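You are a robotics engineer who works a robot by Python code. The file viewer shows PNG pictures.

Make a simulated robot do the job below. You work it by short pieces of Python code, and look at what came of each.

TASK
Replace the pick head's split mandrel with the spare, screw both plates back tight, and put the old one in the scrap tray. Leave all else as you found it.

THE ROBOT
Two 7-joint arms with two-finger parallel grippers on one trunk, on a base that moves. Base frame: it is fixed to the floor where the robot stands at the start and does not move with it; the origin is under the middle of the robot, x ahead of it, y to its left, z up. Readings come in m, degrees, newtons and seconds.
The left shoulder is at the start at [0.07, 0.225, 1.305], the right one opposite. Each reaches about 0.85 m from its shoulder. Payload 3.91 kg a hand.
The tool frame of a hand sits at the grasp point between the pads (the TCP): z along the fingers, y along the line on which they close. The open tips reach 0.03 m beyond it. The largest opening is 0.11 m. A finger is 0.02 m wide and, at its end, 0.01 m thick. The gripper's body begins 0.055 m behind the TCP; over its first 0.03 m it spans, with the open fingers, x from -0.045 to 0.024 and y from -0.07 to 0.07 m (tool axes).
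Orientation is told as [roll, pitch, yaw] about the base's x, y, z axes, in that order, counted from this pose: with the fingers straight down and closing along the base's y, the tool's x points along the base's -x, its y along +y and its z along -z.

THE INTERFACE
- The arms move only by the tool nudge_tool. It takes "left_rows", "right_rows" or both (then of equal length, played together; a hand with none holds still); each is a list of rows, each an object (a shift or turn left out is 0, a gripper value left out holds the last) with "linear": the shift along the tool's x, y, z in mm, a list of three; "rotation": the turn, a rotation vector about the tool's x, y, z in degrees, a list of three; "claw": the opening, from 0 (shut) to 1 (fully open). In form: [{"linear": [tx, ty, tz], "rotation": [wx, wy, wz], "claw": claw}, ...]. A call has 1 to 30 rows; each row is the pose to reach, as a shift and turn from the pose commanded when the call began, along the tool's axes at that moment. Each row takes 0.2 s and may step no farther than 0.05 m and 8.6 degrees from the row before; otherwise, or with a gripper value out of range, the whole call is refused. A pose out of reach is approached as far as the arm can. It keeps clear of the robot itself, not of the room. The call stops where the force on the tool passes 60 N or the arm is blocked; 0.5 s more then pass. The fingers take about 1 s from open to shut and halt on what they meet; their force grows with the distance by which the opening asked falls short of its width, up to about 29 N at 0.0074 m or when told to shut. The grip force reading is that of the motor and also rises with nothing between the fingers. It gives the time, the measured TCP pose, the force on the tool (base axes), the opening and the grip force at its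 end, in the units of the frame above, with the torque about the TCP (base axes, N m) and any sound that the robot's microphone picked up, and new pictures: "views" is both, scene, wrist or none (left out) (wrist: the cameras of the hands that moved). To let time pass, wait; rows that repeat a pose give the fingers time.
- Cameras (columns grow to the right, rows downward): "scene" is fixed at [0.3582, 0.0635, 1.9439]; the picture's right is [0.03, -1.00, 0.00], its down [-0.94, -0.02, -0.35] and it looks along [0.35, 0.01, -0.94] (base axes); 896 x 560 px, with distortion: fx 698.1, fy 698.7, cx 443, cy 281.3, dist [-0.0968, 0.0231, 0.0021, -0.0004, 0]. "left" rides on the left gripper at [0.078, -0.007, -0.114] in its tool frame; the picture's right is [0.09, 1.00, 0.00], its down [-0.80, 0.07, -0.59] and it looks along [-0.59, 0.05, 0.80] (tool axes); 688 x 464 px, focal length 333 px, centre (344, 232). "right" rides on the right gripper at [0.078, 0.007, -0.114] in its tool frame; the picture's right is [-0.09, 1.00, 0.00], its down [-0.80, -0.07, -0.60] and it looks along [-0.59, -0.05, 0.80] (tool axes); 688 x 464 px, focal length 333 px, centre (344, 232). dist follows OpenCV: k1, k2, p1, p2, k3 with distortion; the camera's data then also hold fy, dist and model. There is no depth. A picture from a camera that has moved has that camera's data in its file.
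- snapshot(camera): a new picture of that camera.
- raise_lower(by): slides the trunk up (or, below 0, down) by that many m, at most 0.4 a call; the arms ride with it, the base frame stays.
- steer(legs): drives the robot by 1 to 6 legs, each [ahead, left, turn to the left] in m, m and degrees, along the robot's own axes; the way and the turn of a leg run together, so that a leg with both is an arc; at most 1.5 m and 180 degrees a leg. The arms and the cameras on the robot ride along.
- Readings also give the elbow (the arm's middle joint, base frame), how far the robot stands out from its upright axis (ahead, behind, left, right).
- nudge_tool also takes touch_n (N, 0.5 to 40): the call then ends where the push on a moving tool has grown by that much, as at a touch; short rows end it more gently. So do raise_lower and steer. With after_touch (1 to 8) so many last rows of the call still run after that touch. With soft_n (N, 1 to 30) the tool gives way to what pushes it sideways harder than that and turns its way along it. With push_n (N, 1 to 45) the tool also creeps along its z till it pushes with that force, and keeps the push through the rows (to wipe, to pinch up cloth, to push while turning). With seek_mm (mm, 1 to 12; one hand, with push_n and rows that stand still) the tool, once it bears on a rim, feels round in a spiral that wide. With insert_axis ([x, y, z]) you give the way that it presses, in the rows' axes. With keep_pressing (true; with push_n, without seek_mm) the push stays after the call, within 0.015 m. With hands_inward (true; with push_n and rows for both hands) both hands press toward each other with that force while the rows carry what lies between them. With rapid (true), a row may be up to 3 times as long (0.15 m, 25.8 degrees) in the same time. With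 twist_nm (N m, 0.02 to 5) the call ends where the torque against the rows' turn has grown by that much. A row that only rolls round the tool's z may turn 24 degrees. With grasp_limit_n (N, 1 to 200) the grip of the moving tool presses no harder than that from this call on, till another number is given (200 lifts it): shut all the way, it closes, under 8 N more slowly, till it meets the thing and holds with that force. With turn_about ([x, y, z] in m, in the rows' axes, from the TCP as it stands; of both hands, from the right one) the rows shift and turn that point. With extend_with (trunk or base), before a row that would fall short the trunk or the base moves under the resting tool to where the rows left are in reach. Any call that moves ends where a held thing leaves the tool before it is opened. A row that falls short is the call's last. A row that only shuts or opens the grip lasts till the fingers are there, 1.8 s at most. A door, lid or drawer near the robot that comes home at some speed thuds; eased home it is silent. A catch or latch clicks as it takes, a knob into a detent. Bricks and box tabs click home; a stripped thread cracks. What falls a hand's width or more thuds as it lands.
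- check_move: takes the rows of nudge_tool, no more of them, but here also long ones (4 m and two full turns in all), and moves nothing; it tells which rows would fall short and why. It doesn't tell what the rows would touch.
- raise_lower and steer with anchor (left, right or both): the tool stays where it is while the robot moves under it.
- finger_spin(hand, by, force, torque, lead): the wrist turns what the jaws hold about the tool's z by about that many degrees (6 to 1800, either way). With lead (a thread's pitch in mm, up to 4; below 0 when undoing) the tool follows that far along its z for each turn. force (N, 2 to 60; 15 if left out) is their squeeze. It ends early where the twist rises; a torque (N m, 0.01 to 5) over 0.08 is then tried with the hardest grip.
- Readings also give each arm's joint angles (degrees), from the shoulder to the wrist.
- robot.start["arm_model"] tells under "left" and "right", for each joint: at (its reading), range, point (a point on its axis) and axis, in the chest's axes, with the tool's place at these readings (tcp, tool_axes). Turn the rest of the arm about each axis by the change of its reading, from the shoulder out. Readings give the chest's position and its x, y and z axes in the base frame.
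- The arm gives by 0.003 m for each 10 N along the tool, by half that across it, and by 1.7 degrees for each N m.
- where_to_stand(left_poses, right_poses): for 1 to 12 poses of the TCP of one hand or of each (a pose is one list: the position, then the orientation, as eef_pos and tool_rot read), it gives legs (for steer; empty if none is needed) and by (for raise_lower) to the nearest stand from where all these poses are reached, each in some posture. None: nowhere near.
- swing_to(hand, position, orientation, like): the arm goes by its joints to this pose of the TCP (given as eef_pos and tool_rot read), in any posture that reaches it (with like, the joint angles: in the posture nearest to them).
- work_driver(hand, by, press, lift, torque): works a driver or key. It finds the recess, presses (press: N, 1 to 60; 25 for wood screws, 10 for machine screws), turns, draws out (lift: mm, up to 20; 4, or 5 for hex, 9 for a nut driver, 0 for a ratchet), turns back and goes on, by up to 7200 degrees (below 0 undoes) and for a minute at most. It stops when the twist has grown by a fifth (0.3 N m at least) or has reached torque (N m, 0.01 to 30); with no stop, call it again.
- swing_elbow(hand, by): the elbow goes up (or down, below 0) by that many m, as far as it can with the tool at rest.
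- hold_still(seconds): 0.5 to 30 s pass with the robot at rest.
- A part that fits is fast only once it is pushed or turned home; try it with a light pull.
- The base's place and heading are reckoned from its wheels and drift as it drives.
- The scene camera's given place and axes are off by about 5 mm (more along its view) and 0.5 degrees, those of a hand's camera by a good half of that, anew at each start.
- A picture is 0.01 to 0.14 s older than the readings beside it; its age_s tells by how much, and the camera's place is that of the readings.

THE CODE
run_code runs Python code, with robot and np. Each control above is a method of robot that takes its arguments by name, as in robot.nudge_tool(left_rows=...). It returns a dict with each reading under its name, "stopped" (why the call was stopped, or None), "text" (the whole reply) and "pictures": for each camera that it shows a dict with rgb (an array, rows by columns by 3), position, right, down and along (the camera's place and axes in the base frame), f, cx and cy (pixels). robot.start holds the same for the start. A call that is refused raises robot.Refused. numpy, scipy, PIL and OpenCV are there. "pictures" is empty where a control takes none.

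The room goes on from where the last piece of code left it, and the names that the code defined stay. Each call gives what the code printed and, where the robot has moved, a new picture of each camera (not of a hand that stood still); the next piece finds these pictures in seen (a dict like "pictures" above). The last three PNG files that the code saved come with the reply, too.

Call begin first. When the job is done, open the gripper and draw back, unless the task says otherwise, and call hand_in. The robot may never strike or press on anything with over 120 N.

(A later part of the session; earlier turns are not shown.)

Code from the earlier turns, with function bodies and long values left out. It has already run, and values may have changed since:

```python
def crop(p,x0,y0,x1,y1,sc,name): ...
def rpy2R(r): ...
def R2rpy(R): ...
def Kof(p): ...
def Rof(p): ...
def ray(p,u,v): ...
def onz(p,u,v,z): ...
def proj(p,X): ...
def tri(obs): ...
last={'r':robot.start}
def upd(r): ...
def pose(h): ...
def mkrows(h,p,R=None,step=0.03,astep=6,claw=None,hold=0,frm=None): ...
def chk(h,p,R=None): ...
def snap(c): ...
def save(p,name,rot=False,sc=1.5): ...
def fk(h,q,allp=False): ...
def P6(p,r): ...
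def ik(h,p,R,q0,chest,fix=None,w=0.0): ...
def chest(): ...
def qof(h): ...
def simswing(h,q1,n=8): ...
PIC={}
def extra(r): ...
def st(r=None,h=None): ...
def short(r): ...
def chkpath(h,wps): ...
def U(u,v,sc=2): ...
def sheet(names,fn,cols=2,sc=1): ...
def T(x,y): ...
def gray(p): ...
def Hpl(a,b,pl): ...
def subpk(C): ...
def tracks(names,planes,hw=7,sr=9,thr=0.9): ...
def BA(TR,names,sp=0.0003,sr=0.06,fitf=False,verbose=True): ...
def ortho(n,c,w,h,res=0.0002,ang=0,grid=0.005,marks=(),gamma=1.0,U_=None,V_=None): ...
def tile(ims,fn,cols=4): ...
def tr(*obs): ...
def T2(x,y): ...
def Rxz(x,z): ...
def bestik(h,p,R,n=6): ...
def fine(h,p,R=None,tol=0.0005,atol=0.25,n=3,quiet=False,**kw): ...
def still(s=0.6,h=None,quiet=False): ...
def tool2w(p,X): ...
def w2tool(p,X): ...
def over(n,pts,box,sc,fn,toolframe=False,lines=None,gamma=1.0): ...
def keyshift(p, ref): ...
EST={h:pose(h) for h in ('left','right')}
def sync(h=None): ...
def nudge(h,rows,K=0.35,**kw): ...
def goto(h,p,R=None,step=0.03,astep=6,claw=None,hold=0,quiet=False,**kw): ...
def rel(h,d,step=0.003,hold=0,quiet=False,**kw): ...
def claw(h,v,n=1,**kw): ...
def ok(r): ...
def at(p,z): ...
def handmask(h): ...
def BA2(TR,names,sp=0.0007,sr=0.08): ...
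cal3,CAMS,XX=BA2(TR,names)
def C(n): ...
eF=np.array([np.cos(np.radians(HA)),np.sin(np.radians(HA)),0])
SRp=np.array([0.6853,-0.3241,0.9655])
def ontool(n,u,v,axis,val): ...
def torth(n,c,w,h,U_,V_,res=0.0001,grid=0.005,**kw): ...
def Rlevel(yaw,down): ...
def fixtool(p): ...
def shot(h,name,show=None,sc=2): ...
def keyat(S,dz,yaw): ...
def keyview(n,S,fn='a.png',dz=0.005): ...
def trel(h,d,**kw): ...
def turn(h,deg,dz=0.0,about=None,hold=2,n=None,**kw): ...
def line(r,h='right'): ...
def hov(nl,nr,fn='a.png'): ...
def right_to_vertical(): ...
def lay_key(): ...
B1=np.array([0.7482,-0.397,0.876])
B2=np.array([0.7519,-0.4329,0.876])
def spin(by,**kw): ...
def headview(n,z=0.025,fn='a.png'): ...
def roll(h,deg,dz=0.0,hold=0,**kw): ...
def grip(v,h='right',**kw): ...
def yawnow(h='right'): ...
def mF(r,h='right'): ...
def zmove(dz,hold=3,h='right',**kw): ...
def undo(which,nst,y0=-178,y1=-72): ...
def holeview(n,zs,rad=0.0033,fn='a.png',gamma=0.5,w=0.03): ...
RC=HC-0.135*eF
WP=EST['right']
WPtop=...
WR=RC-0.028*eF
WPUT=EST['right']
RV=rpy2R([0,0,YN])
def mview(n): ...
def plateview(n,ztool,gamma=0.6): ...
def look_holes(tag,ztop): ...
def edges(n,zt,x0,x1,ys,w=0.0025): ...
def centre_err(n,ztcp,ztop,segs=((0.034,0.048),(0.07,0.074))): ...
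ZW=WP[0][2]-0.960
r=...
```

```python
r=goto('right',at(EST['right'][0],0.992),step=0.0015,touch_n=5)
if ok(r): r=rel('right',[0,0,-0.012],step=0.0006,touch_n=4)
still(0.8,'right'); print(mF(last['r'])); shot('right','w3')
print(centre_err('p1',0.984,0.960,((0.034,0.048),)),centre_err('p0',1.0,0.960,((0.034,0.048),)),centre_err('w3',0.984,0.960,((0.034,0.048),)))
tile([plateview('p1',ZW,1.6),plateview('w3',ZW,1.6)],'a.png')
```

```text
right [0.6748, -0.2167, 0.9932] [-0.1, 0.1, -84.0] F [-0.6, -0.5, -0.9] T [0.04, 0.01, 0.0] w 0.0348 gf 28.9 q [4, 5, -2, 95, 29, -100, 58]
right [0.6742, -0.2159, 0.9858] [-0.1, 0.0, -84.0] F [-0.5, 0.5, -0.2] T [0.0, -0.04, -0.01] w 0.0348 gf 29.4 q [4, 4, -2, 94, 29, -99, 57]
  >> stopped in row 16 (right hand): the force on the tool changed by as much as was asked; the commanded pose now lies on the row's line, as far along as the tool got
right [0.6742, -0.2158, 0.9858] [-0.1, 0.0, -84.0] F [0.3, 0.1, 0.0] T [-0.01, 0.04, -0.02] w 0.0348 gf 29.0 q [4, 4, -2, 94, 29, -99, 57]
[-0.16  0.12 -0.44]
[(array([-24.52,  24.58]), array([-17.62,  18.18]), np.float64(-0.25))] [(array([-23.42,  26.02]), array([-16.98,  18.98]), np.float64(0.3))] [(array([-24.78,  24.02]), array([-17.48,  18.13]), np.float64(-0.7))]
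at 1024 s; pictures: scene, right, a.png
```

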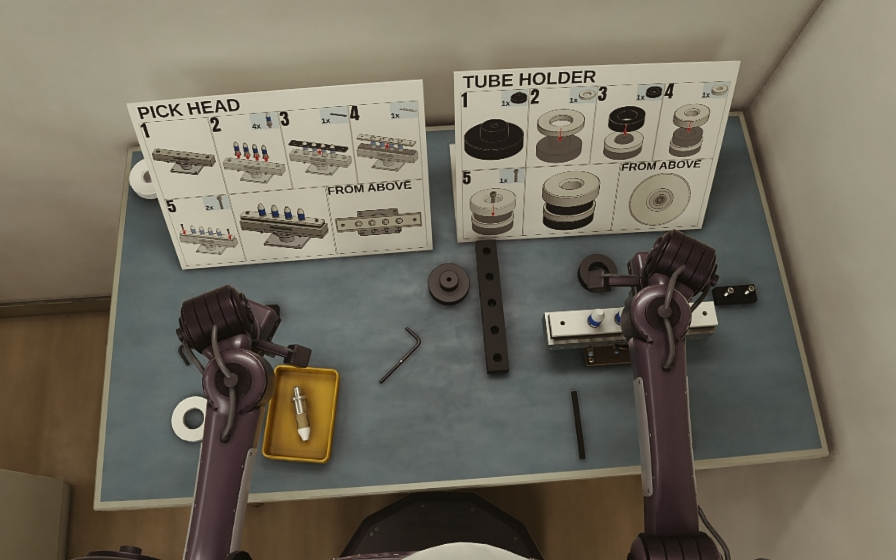

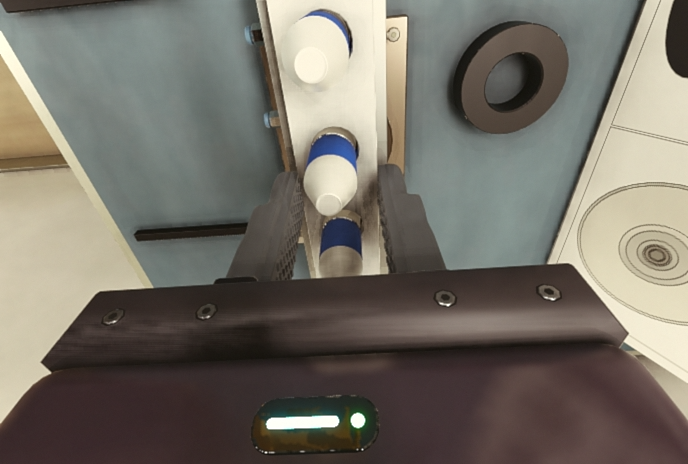

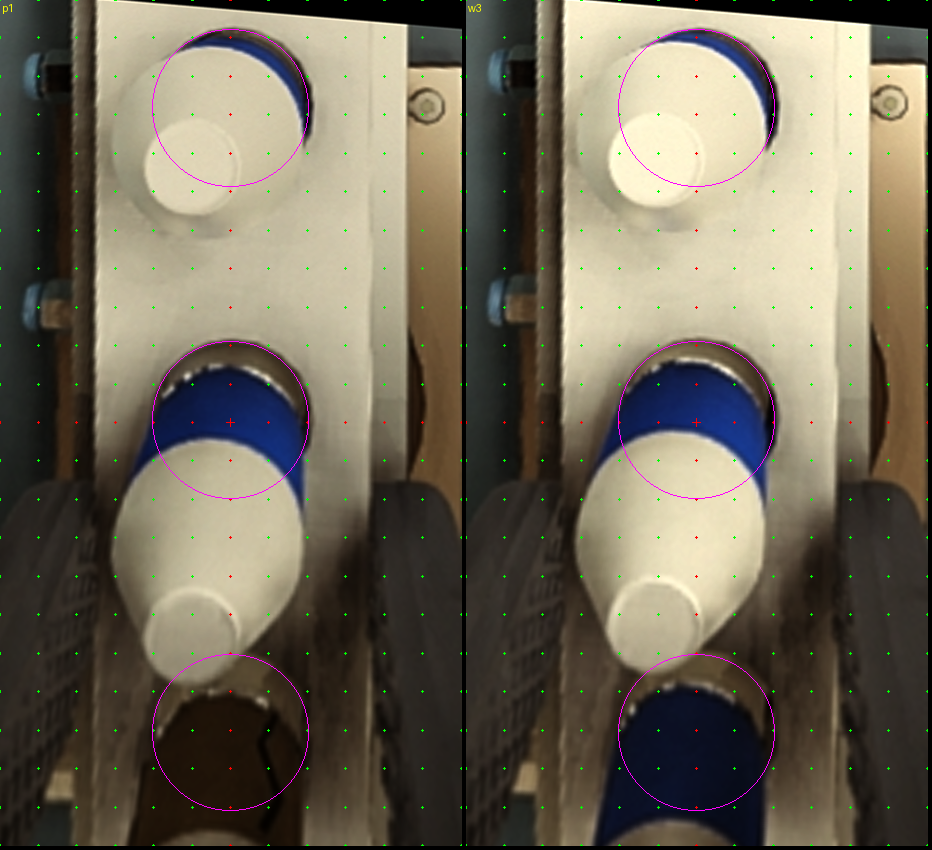

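```python
trel('right',[0.0004,-0.0008,-0.0002],hold=2,quiet=True)
still(0.5,quiet=True); shot('right','w4'); print(centre_err('w4',0.9845,0.960,((0.034,0.048),)),mF(last['r']))
zmove(-0.0006,hold=1)
claw('right',0.42); still(0.5,quiet=True); shot('right','w5'); print(centre_err('w5',0.984,0.960,((0.034,0.048),)))
goto('right',at(EST['right'][0],1.05),step=0.008)
look_holes('v2',0.960)
```

```text
[(array([-24.02,  24.93]), array([-17.58,  18.13]), np.float64(0.17))] [-0.13  0.15 -0.43]
right [0.6743, -0.2168, 0.9832] [-0.1, 0.0, -84.0] F [-0.4, 0.4, 0.9] T [0.03, -0.02, 0.01] w 0.0458 gf 0.0 q [4, 4, -2, 94, 29, -99, 57]
[(array([-24.38,  24.82]), array([-17.32,  18.27]), np.float64(-0.25))]
right [0.674, -0.2153, 1.0488] [-0.1, 0.0, -84.0] F [-0.4, -0.2, 0.1] T [0.01, 0.01, -0.01] w 0.0458 gf 0.1 q [6, 9, -5, 102, 29, -110, 60]
at 1042 s; pictures: scene, right, a.png
```

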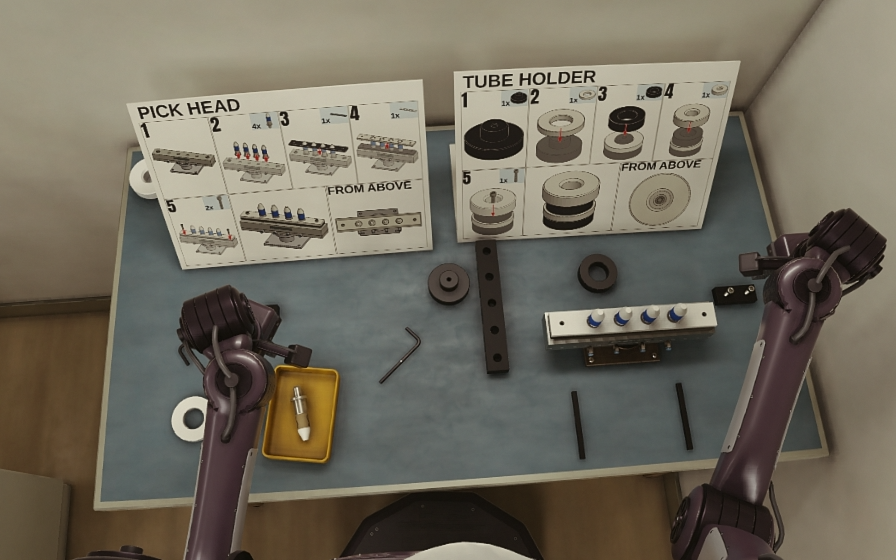

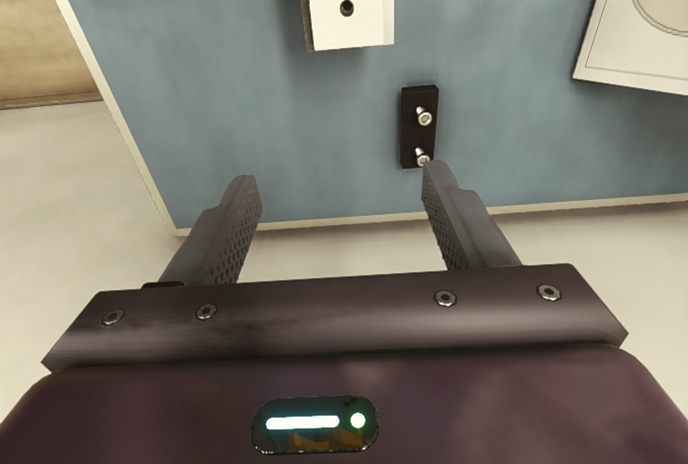

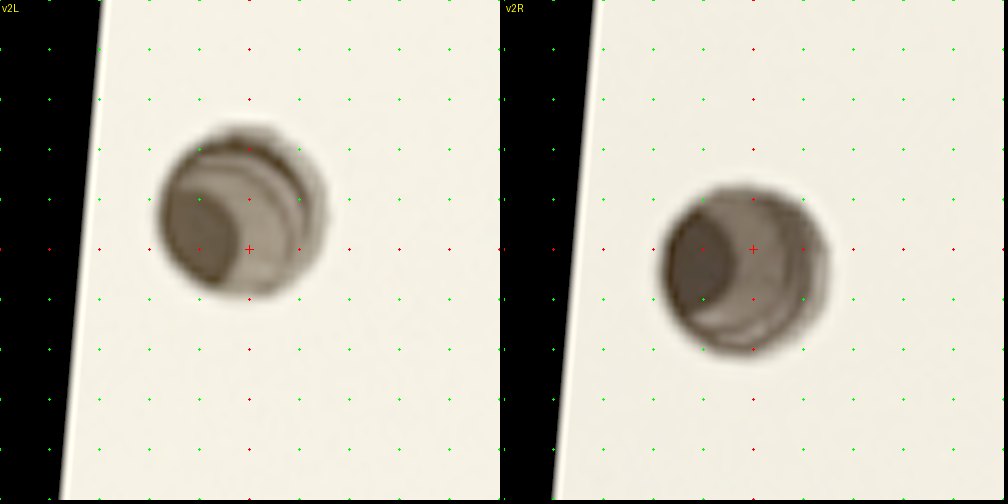

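```python
claw('right',0.2)
goto('right',at(B1,1.01),RV); goto('right',at(B2,0.95),RV,step=0.015)
goto('right',at(B2,0.9205),RV,step=0.005,touch_n=3,hold=1)
headview('x0',z=0.025)
```

```text
right [0.683, -0.3915, 1.045] [0.0, -0.1, -84.4] F [-0.2, -0.3, 0.1] T [0.01, -0.01, 0.02] w 0.0222 gf 0.1 q [14, 12, 19, 88, 24, -106, 39]
right [0.7483, -0.3957, 1.01] [-0.2, -0.2, -84.4] F [0.3, 0.3, 0.5] T [0.02, 0.01, 0.02] w 0.0222 gf 0.1 q [26, 12, 18, 67, 23, -96, 41]
right [0.7514, -0.4338, 0.9496] [0.1, -0.1, -84.4] F [0.1, -0.2, -0.2] T [-0.02, -0.01, -0.02] w 0.0222 gf 0.0 q [32, 13, 25, 49, 18, -83, 39]
right [0.7525, -0.4344, 0.9205] [0.1, -0.1, -84.4] F [-1.3, -1.1, 0.1] T [-0.02, 0.03, -0.05] w 0.0222 gf 0.0 q [34, 14, 26, 41, 17, -76, 39]
at 1047 s; pictures: scene, right, a.png
```

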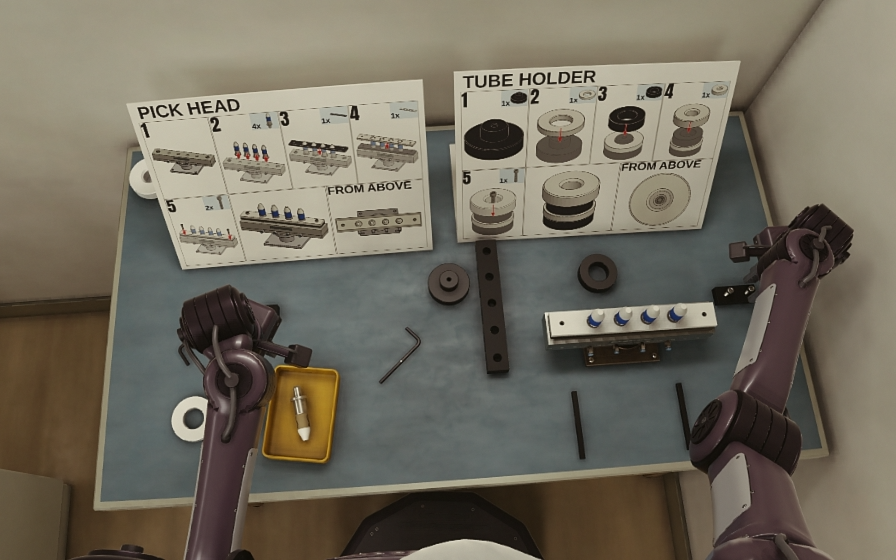

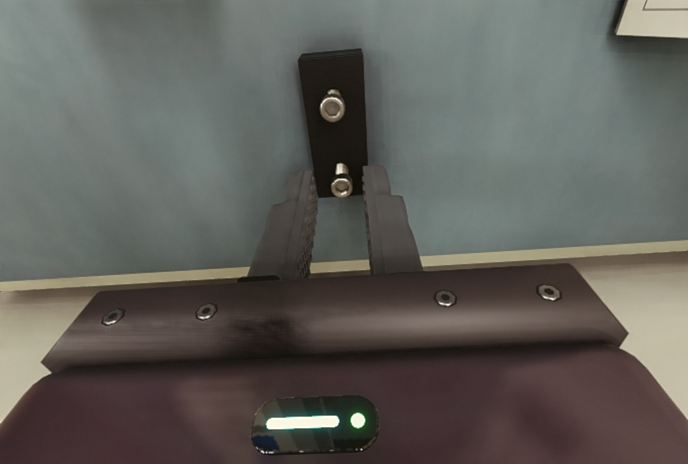

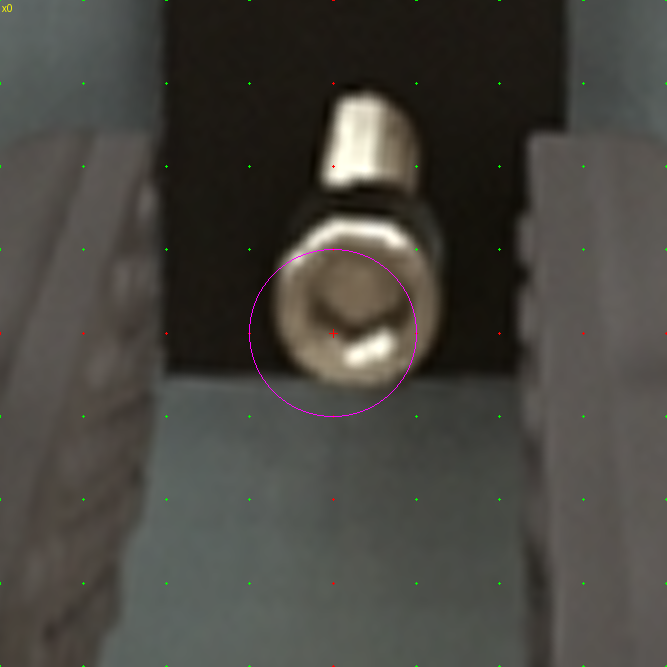

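```python
trel('right',[0.0018,0.0014,0.002],hold=1,quiet=True)
a=headview('x1',z=0.023,fn=None)
r=claw('right',0.0,2,grasp_limit_n=20); zg=EST['right'][0][2]; print(zg,PIC['x1']['tcp'])
r=rel('right',[0,0,0.025],step=0.002,touch_n=5)
b=headview('x2',z=0.023,fn=None)
LS=zg-0.860
if ok(r):
    goto('right',at(B1,1.04),RV,step=0.015); goto('right',at(SRp,1.04),RV,step=0.012)
    goto('right',at(SRp,0.960+LS+0.012),RV,step=0.004,hold=1)
    c=holeview('x3',0.960,gamma=1.3,fn=None,rad=0.0034)
    tile([a.resize((500,500)),b.resize((500,500)),c],'a.png')
```

```text
right [0.7524, -0.4338, 0.9189] [-0.1, 0.3, -84.0] F [-1.0, 0.7, 0.5] T [0.0, 0.05, 0.01] w 0.009 gf 16.3 q [34, 14, 26, 40, 16, -76, 39]
0.9186748387770887 [ 0.7537 -0.4335  0.9179]
right [0.7532, -0.4326, 0.9438] [0.0, 0.3, -84.0] F [-1.2, -0.7, 0.1] T [0.0, -0.02, 0.0] w 0.0088 gf 16.0 q [32, 13, 25, 48, 18, -82, 38]
right [0.7459, -0.3961, 1.0409] [-0.1, 0.3, -84.0] F [0.4, 0.0, 0.0] T [0.01, 0.02, 0.03] w 0.0088 gf 17.1 q [26, 13, 16, 72, 24, -101, 40]
right [0.6846, -0.3236, 1.0405] [-0.1, 0.3, -84.0] F [-0.3, -0.3, 0.4] T [-0.02, 0.03, 0.01] w 0.0088 gf 17.0 q [10, 10, 10, 93, 29, -107, 45]
right [0.6855, -0.3242, 1.0315] [-0.2, -0.3, -84.0] F [0.1, 0.3, 0.3] T [0.02, -0.02, 0.01] w 0.0088 gf 16.7 q [10, 10, 10, 92, 29, -105, 45]
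depth in tool 0.07091190535481529
at 1060 s; pictures: scene, right, a.png
```

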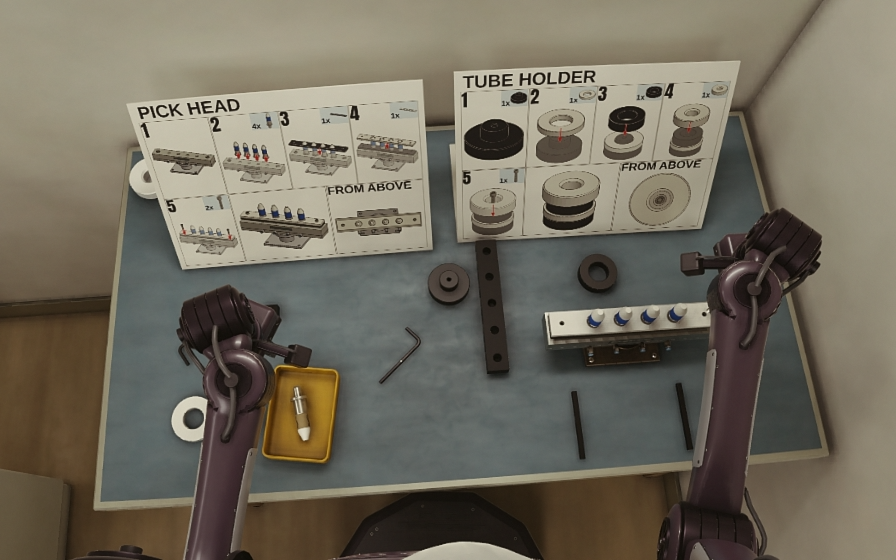

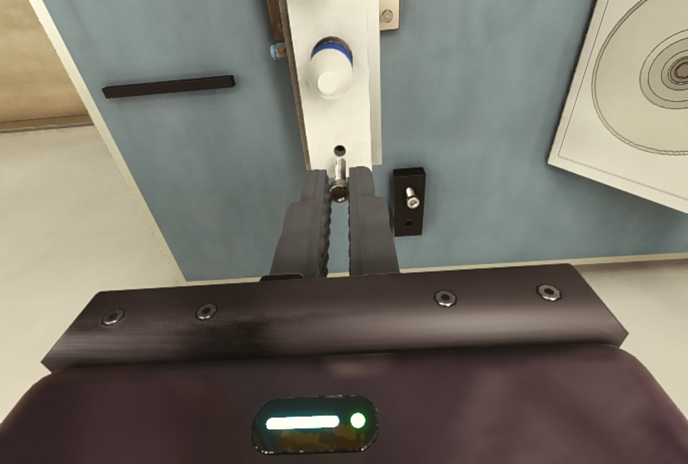

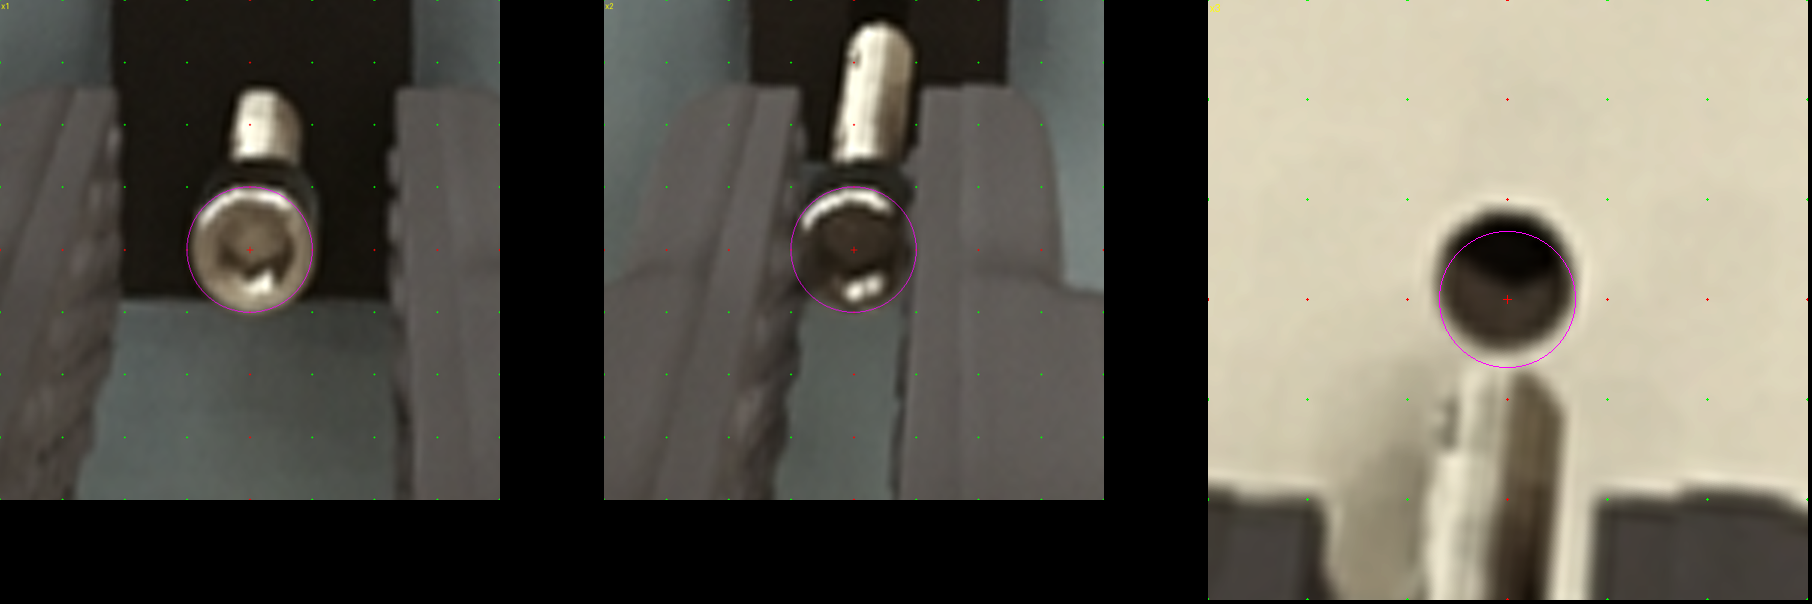

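```python
trel('right',[0.0011,0.0001,0.008],quiet=True)
r=rel('right',[0,0,-0.033],step=0.0011,touch_n=3.5)
still(0.8,'right'); print('tip z',pose('right')[0][2]-LS,mF(last['r']))
```

```text
right [0.6848, -0.3226, 0.9944] [-0.2, -0.4, -84.0] F [-0.7, -1.6, -1.1] T [-0.02, -0.01, 0.04] w 0.0088 gf 16.8 q [10, 7, 11, 87, 29, -99, 43]
  >> stopped in row 28 (right hand): the force on the tool changed by as much as was asked; the commanded pose now lies on the row's line, as far along as the tool got
right [0.6849, -0.3226, 0.9944] [-0.2, -0.3, -84.0] F [-3.1, -2.4, -0.3] T [-0.06, 0.06, 0.01] w 0.0088 gf 16.5 q [10, 7, 11, 87, 29, -99, 43]
tip z 0.9357251612229113 [-1.99 -2.09 -0.14]
at 1067 s; pictures: scene, right
```

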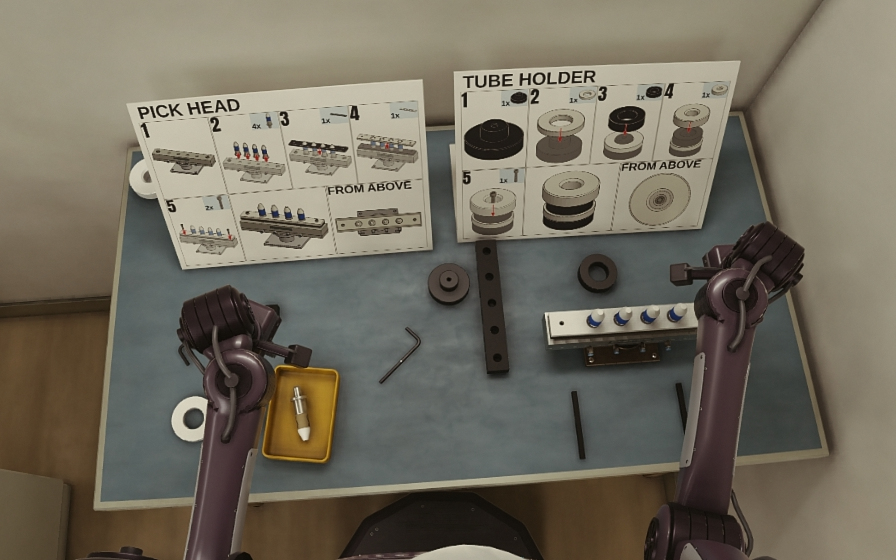

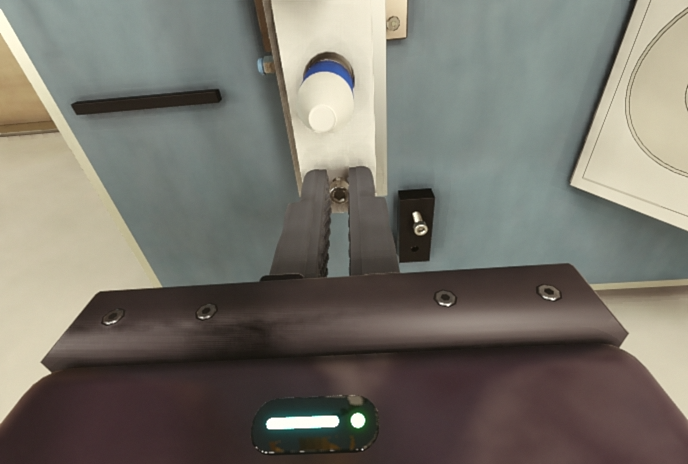

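```python
import inspect
r=robot.hold_still(seconds=1)
print(r['text'])
shot('right','r.png'); shot('scene','s.png')
```

```text
time_s: 1068.5
left_eef_pos: [0.581, 0.3216, 0.9998]
left_tool_rot: [0.4, 0.0, 70.0]
left_force: [0.1, 0.6, 0.4]
left_mean force: [0.06, 0.11, -0.06]
left_wrist_torque: [0.0, 0.0, 0.0]
left_grip_width: 0.033
left_gripper_force: 0.1
left_joint angles: [-13.1, 6.4, -2.3, 113.2, 29.5, -101.5, 44.5]
left_elbow: [0.2297, 0.3103, 1.1473]
right_eef_pos: [0.6849, -0.3226, 0.9944]
right_tool_rot: [-0.2, -0.3, -84.0]
right_force: [-3.2, -2.0, 0.1]
right_mean force: [-2.44, -1.85, 0.62]
right_wrist_torque: [-0.05, 0.01, 0.01]
right_grip_width: 0.0088
right_gripper_force: 15.9
right_joint angles: [9.8, 7.0, 11.4, 87.1, 28.7, -99.3, 43.3]
right_elbow: [0.348, -0.2144, 1.1488]
trunk travel left (down, up): [-0.937, 0.003]
robot x, y, heading: [0.2058, 0.0475, -0.0]
stands out: [0.535, 0.265, 0.316, 0.427]
chest position: [0.2114, 0.0505, 1.4416]
chest axes: [[1.0, 0.0019, -0.0022], [-0.0019, 1.0, 0.0006], [0.0022, -0.0006, 1.0]]
stops so far: 1
at 1068 s; pictures: scene
```

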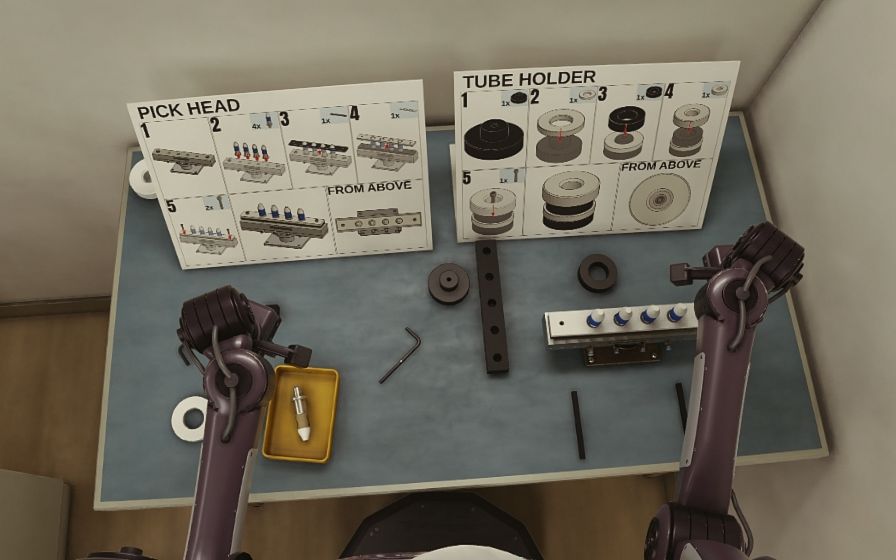

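```python
print(EST['right'][0], R2rpy(EST['right'][1]))
r=rel('right',[-0.0003,-0.0002,0],hold=3,K=0); print(mF(r))
r=zmove(-0.0008); print(mF(r), r['right_eef_pos'])
shot('right','r.png')
```

```text
[ 0.6848 -0.3226  0.9944] [ -0.2  -0.4 -84. ]
right [0.6848, -0.3227, 0.9944] [-0.1, -0.2, -83.9] F [0.8, 3.1, -1.6] T [0.08, 0.01, -0.03] w 0.0088 gf 16.6 q [10, 7, 12, 87, 29, -99, 43]
[-0.99  0.4  -0.47]
[-0.15  2.79  1.41] [0.6848, -0.3228, 0.9944]
at 1071 s; pictures: scene
```

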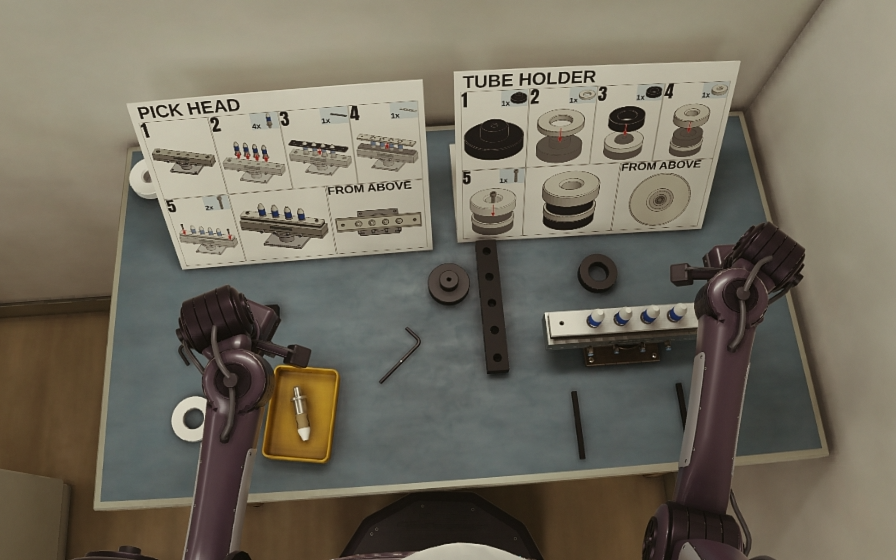

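View r.png

```text
The path r.png is not an absolute path, it should start with `/`. Maybe you meant /r.png?
```

```python
import os
print(os.getcwd())
r=rel('right',[0.0,0.00012,-0.0005],hold=3,K=0); print(mF(r))
from PIL import Image
Image.fromarray(robot.snapshot(camera='right')['pictures']['right']['rgb']).save('r2.png')
```

```text
/workdir/runs/start0
right [0.6848, -0.3228, 0.9944] [-0.1, -0.2, -84.0] F [-0.4, 2.5, 1.4] T [0.07, 0.01, -0.02] w 0.0088 gf 16.7 q [10, 7, 12, 87, 29, -99, 43]
[-0.62  2.84  1.65]
at 1072 s; pictures: scene, r2.png
```

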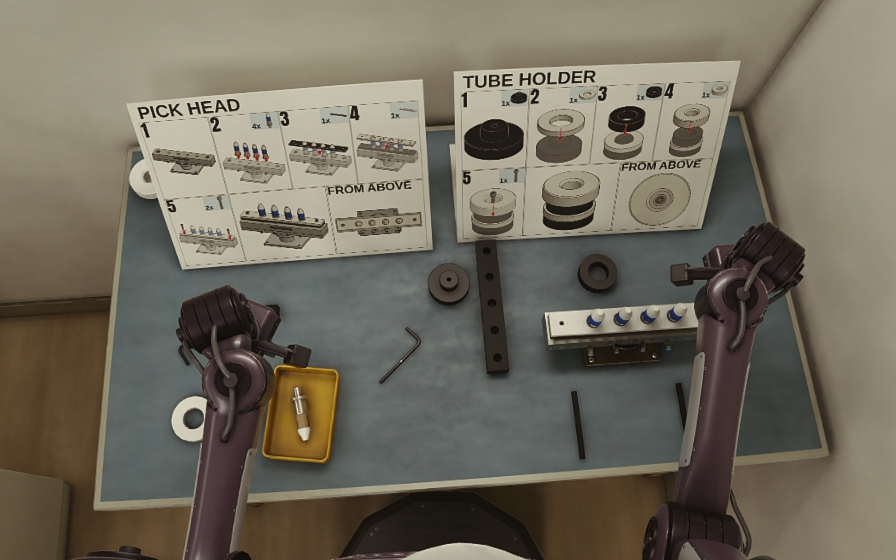

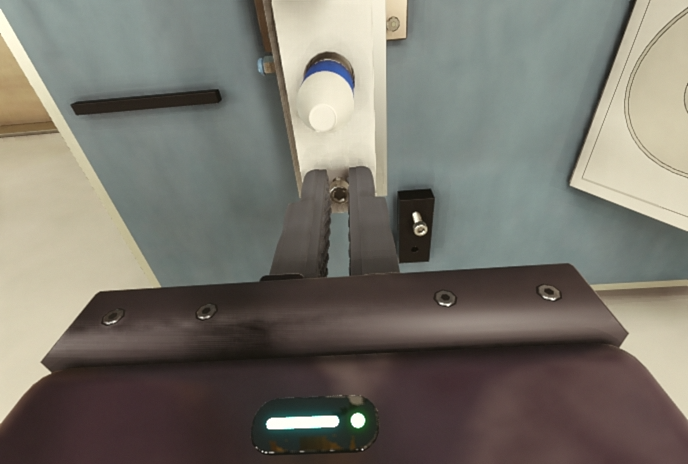

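```python
r=rel('right',[0.0,0.0002,-0.0006],hold=3,K=0); print(mF(r))
r=roll('right',-176-yawnow(),dz=-0.0003,hold=3,twist_nm=0.15); line(r); print(mF(r), EST['right'][0], r['right_eef_pos'])
```

```text
right [0.6848, -0.3227, 0.9944] [-0.1, -0.4, -84.0] F [-1.1, 1.9, 3.1] T [0.04, 0.03, 0.0] w 0.0088 gf 16.6 q [10, 7, 12, 87, 29, -99, 43]
[-0.8   0.93  3.13]
yaw [0.4, 0.3, -176.1] z 0.9928 F [2.2, 1.4, 4.6] T [0.02, -0.06, -0.03] w 0.0088 
[2.62 1.01 4.67] [ 0.6845 -0.3225  0.9922] [0.6861, -0.3231, 0.9928]
at 1075 s; pictures: scene, right
```

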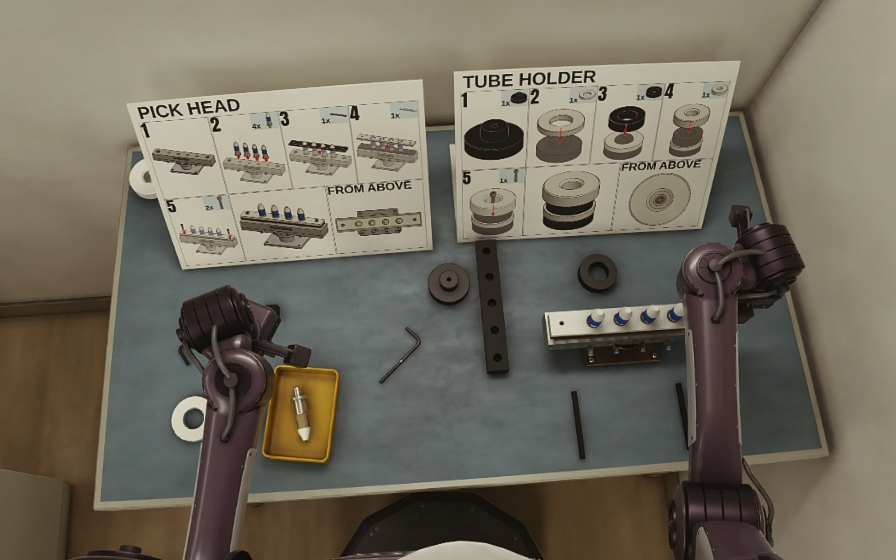

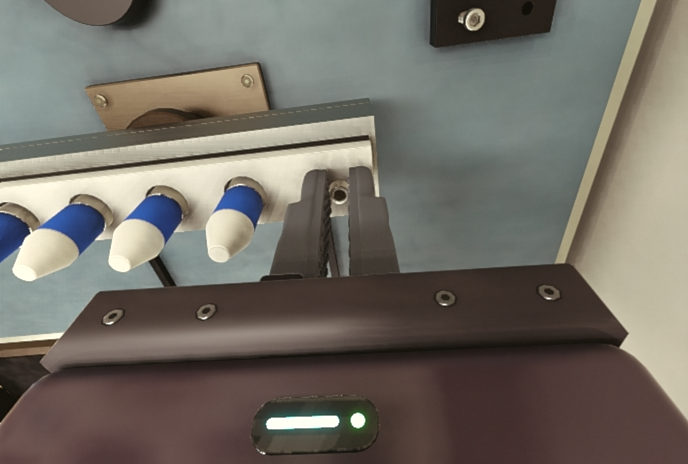

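```python
DONE={'R':92,'L':0}
def doup(which,nst,press=0.0012,y0=-72,y1=-176,pull=True,zmin=0.9908,tw=0.12):
    """starts relaxed (no press), holding; ends relaxed, holding"""
    for k in range(nst):
        r=grip(0.165)
        r=roll('right',y0-yawnow())
        if not ok(r): st(r,'right'); return None
        r=grip(0.0,grasp_limit_n=20); w=r['right_grip_width']
        if press: r=zmove(-press,hold=1)
        dz=(y1-y0)/360*0.001
        if EST['right'][0][2]+press+dz<zmin: dz=-1e-6
        r=roll('right',y1-y0,dz=dz,hold=3,twist_nm=tw)
        if not ok(r):
            print('stop',r['stopped']); line(r); return 'stop'
        DONE[which]+=y0-y1
        F0=mF(r); T=r['right_wrist_torque'][2]
        if pull:
            r=zmove(press+0.0015); F1=mF(r); r=zmove(-0.0015,hold=1)
        else:
            F1=[0,0,0]
            if press: r=zmove(press,hold=1)
        print(DONE[which],'w',w,'z',r['right_eef_pos'][2],round(EST['right'][0][2],4),'F',F0,'Tz',T,'pull',round(F1[2],1),r['right_tool_rot'])
        d=np.clip(np.r_[F0[:2],0]*0.00006,-0.0002,0.0002); nudge('right',[{'linear':[float(x) for x in EST['right'][1].T@d*1000]}],K=0)
r=zmove(0.0014); print(mF(r))
r=zmove(0.0015); print(mF(r)); r=zmove(-0.0015); print(mF(r))
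doup('R',3)
```

```text
[ 2.91  1.06 -0.23]
[ 3.68  1.25 -2.5 ]
[ 3.86  1.28 -0.5 ]
196 w 0.0091 z 0.9928 0.9933 F [ 3.07 -0.88  2.23] Tz 0.02 pull 0.1 [0.3, 0.3, -176.1]
300 w 0.0094 z 0.9922 0.993 F [ 3.36 -0.85  2.73] Tz 0.04 pull -4.3 [0.2, 0.2, -176.2]
404 w 0.009 z 0.9918 0.9927 F [-0.06 -0.48  2.82] Tz -0.02 pull -0.0 [0.4, -0.1, -175.9]
at 1108 s; pictures: scene
```

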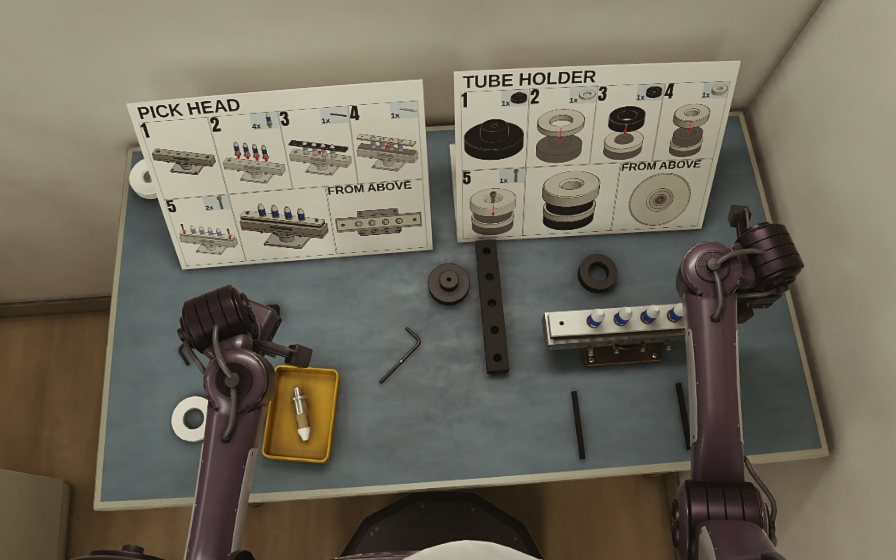

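```python
for k in range(3):
    r=zmove(0.001); print('up',mF(r), r['right_eef_pos'][2], EST['right'][0])
shot('right','a1')
for k in range(5):
    r=zmove(-0.001); print('dn',mF(r), r['right_eef_pos'][2], EST['right'][0])
shot('right','a2')
r=zmove(0.002)
a=np.hstack([np.array(Image.fromarray(np.asarray(PIC[n]['rgb']).astype(np.uint8)).crop((290,140,390,240)).resize((600,600),Image.BICUBIC)) for n in ['a1','a2']])
Image.fromarray(a).save('a.png')
```

```text
up [-0.89 -1.28 -2.51] 0.9918 [ 0.6849 -0.3226  0.9937]
up [-0.56 -2.01 -5.04] 0.9919 [ 0.6849 -0.3226  0.9947]
up [ 1.56 -0.6  -7.65] 0.9923 [ 0.6849 -0.3226  0.9957]
dn [ 0.56 -0.23 -3.54] 0.9923 [ 0.6849 -0.3226  0.9947]
dn [ 2.14 -0.57 -2.89] 0.9923 [ 0.6849 -0.3226  0.9937]
dn [ 0.04 -1.02  0.09] 0.9923 [ 0.6849 -0.3226  0.9927]
dn [ 1.56 -1.37 -0.13] 0.9923 [ 0.6849 -0.3226  0.9917]
dn [ 2.43 -1.42  2.21] 0.9923 [ 0.6849 -0.3226  0.9907]
at 1116 s; pictures: scene, a.png
```

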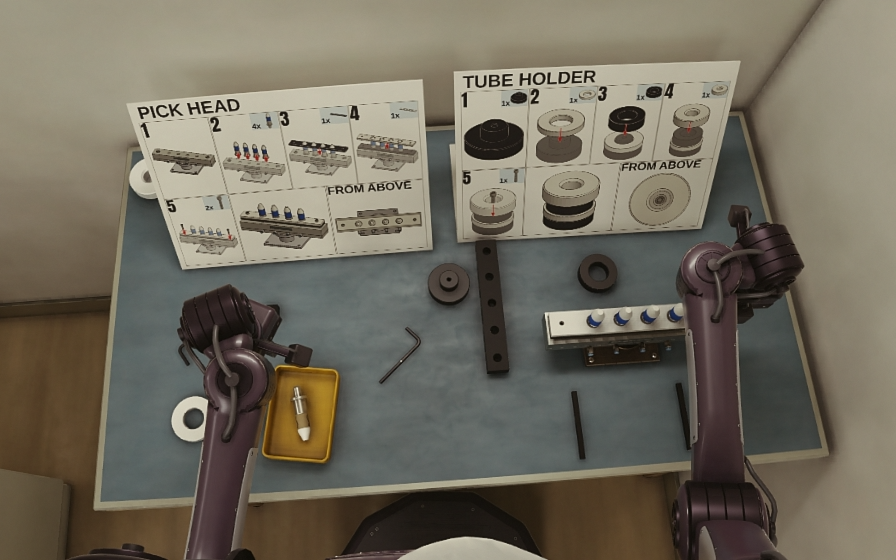

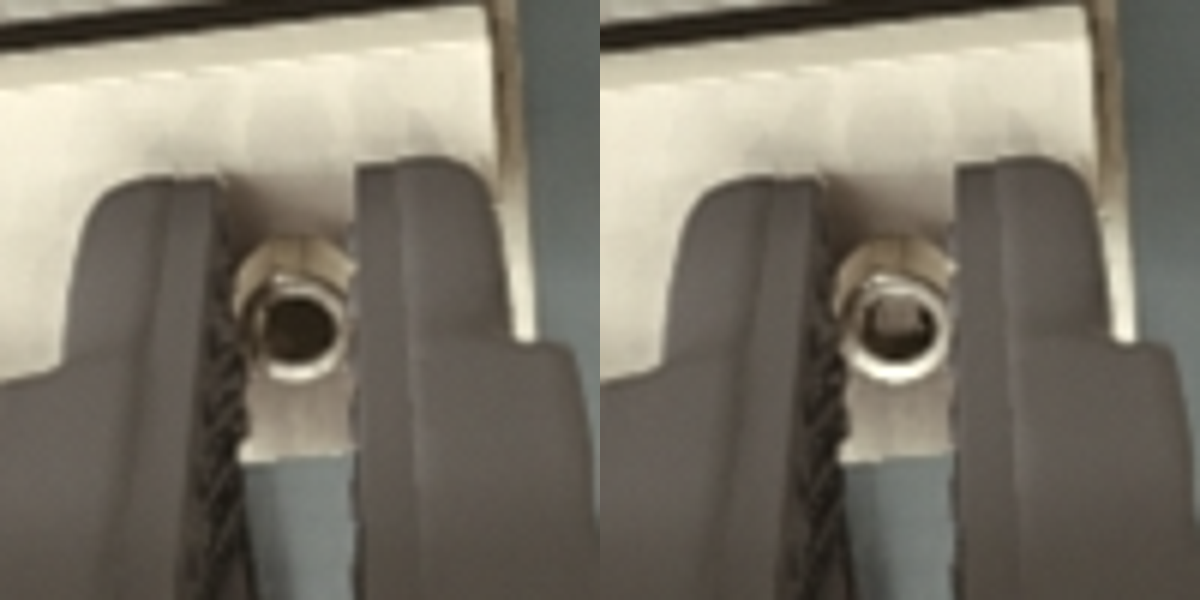

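```python
doup('R',7,press=0.0,pull=False)
r=zmove(0.0025); print('pull',mF(r)); r=zmove(-0.0025); print(mF(r))
r=grip(0.2); r=roll('right',-84-yawnow()); 
r=rel('right',[0,0,0.012])
headview('h1',z=0.036)
```

```text
508 w 0.0086 z 0.9921 0.9924 F [-0.2  -1.29  0.19] Tz 0.01 pull 0 [0.3, -0.1, -176.1]
612 w 0.0089 z 0.9915 0.9922 F [0.35 1.14 0.68] Tz -0.01 pull 0 [0.3, -0.2, -175.9]
716 w 0.0088 z 0.992 0.9919 F [ 3.54 -0.43  0.39] Tz 0.01 pull 0 [0.3, 0.0, -176.3]
820 w 0.0089 z 0.9908 0.9916 F [ 0.01 -1.23  0.1 ] Tz -0.01 pull 0 [0.3, -0.2, -176.0]
924 w 0.0088 z 0.9911 0.9913 F [-3.07 -1.32  3.19] Tz 0.03 pull 0 [0.5, 0.1, -176.4]
1028 w 0.0091 z 0.9903 0.991 F [-0.37 -1.27  0.4 ] Tz 0.01 pull 0 [0.1, -0.1, -176.0]
1132 w 0.0092 z 0.9903 0.991 F [ 1.65  0.62 -0.19] Tz -0.01 pull 0 [0.3, 0.0, -176.1]
pull [ 0.57 -0.19 -4.71]
[-0.83 -1.29 -0.1 ]
right [0.6855, -0.3231, 1.0015] [-0.2, -0.4, -84.3] F [0.4, 0.9, -0.3] T [-0.03, -0.05, -0.01] w 0.022 gf 0.1 q [10, 8, 11, 88, 29, -100, 44]
at 1176 s; pictures: scene, right, a.png
```

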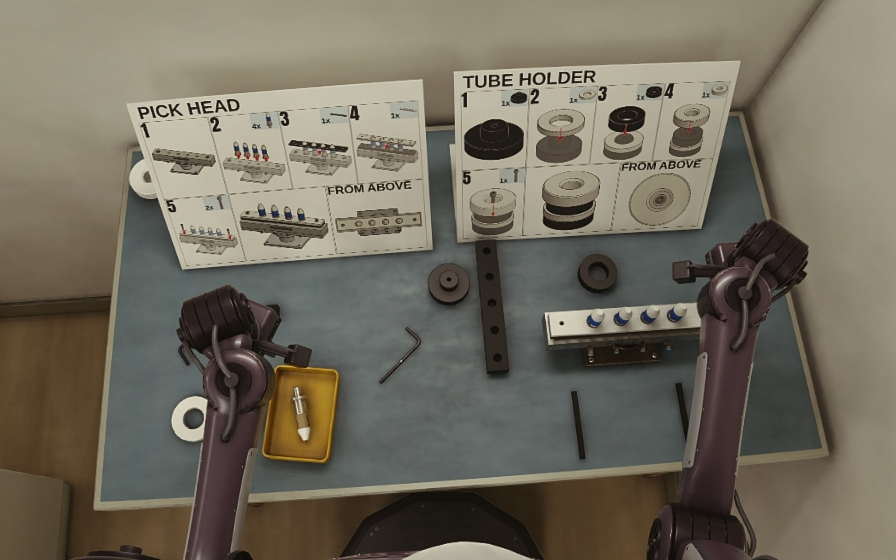

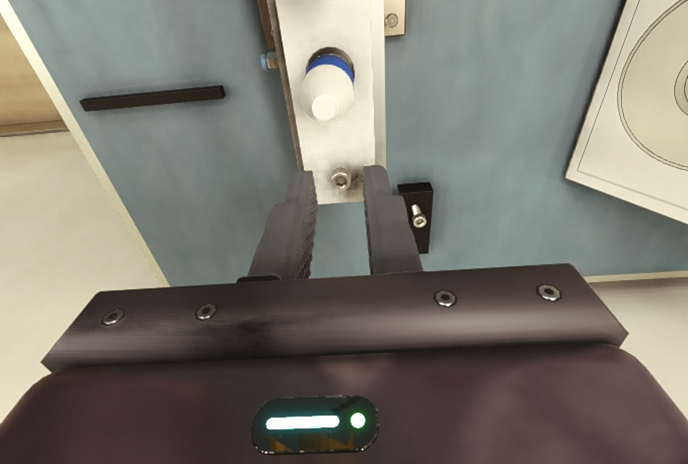

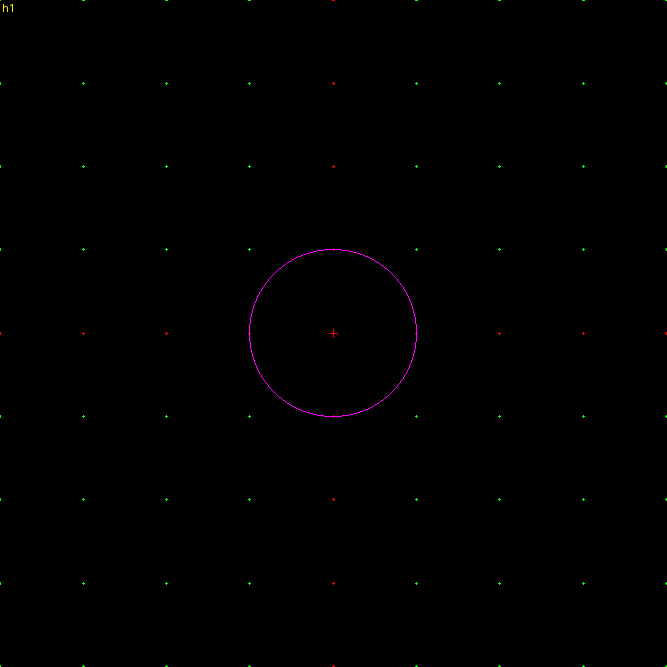

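```python
print(list(CAMS.keys()), B1)
r=goto('right',at(SRp,1.02),RV,step=0.01)
r=goto('right',at(B1,1.02),RV,step=0.02,claw=0.2)
r=goto('right',at(B1,0.94),RV,step=0.015,touch_n=4)
r=goto('right',at(B1,0.9185),RV,step=0.004,touch_n=3,hold=2)
headview('pkL1',z=0.025)
```

```text
['h0', 'h1', 'c0', 'c1', 'c2', 'c3', 'c4', 'c5', 'c6', 'f0', 'f1', 'f2', 'f3', 'f4', 'f5', 'g0', 'g1', 'g2', 'g3', 'g4', 'g5'] [ 0.7482 -0.397   0.876 ]
right [0.6849, -0.3245, 1.0209] [0.3, 0.1, -83.9] F [0.5, 0.9, -1.0] T [-0.01, 0.01, 0.03] w 0.022 gf 0.0 q [10, 8, 11, 91, 28, -103, 43]
right [0.7481, -0.3981, 1.0193] [0.2, 0.2, -83.9] F [-0.1, -0.1, -0.3] T [0.02, -0.03, 0.01] w 0.022 gf 0.1 q [26, 12, 18, 68, 24, -97, 39]
right [0.7475, -0.3968, 0.939] [0.3, 0.1, -83.9] F [0.5, 0.5, 1.7] T [0.02, -0.03, 0.0] w 0.022 gf 0.0 q [28, 9, 23, 54, 21, -83, 38]
right [0.7484, -0.3969, 0.9183] [0.3, 0.1, -83.9] F [0.0, -0.2, -0.6] T [0.0, 0.03, 0.0] w 0.022 gf 0.0 q [30, 10, 24, 49, 20, -79, 39]
at 1184 s; pictures: scene, right, a.png
```

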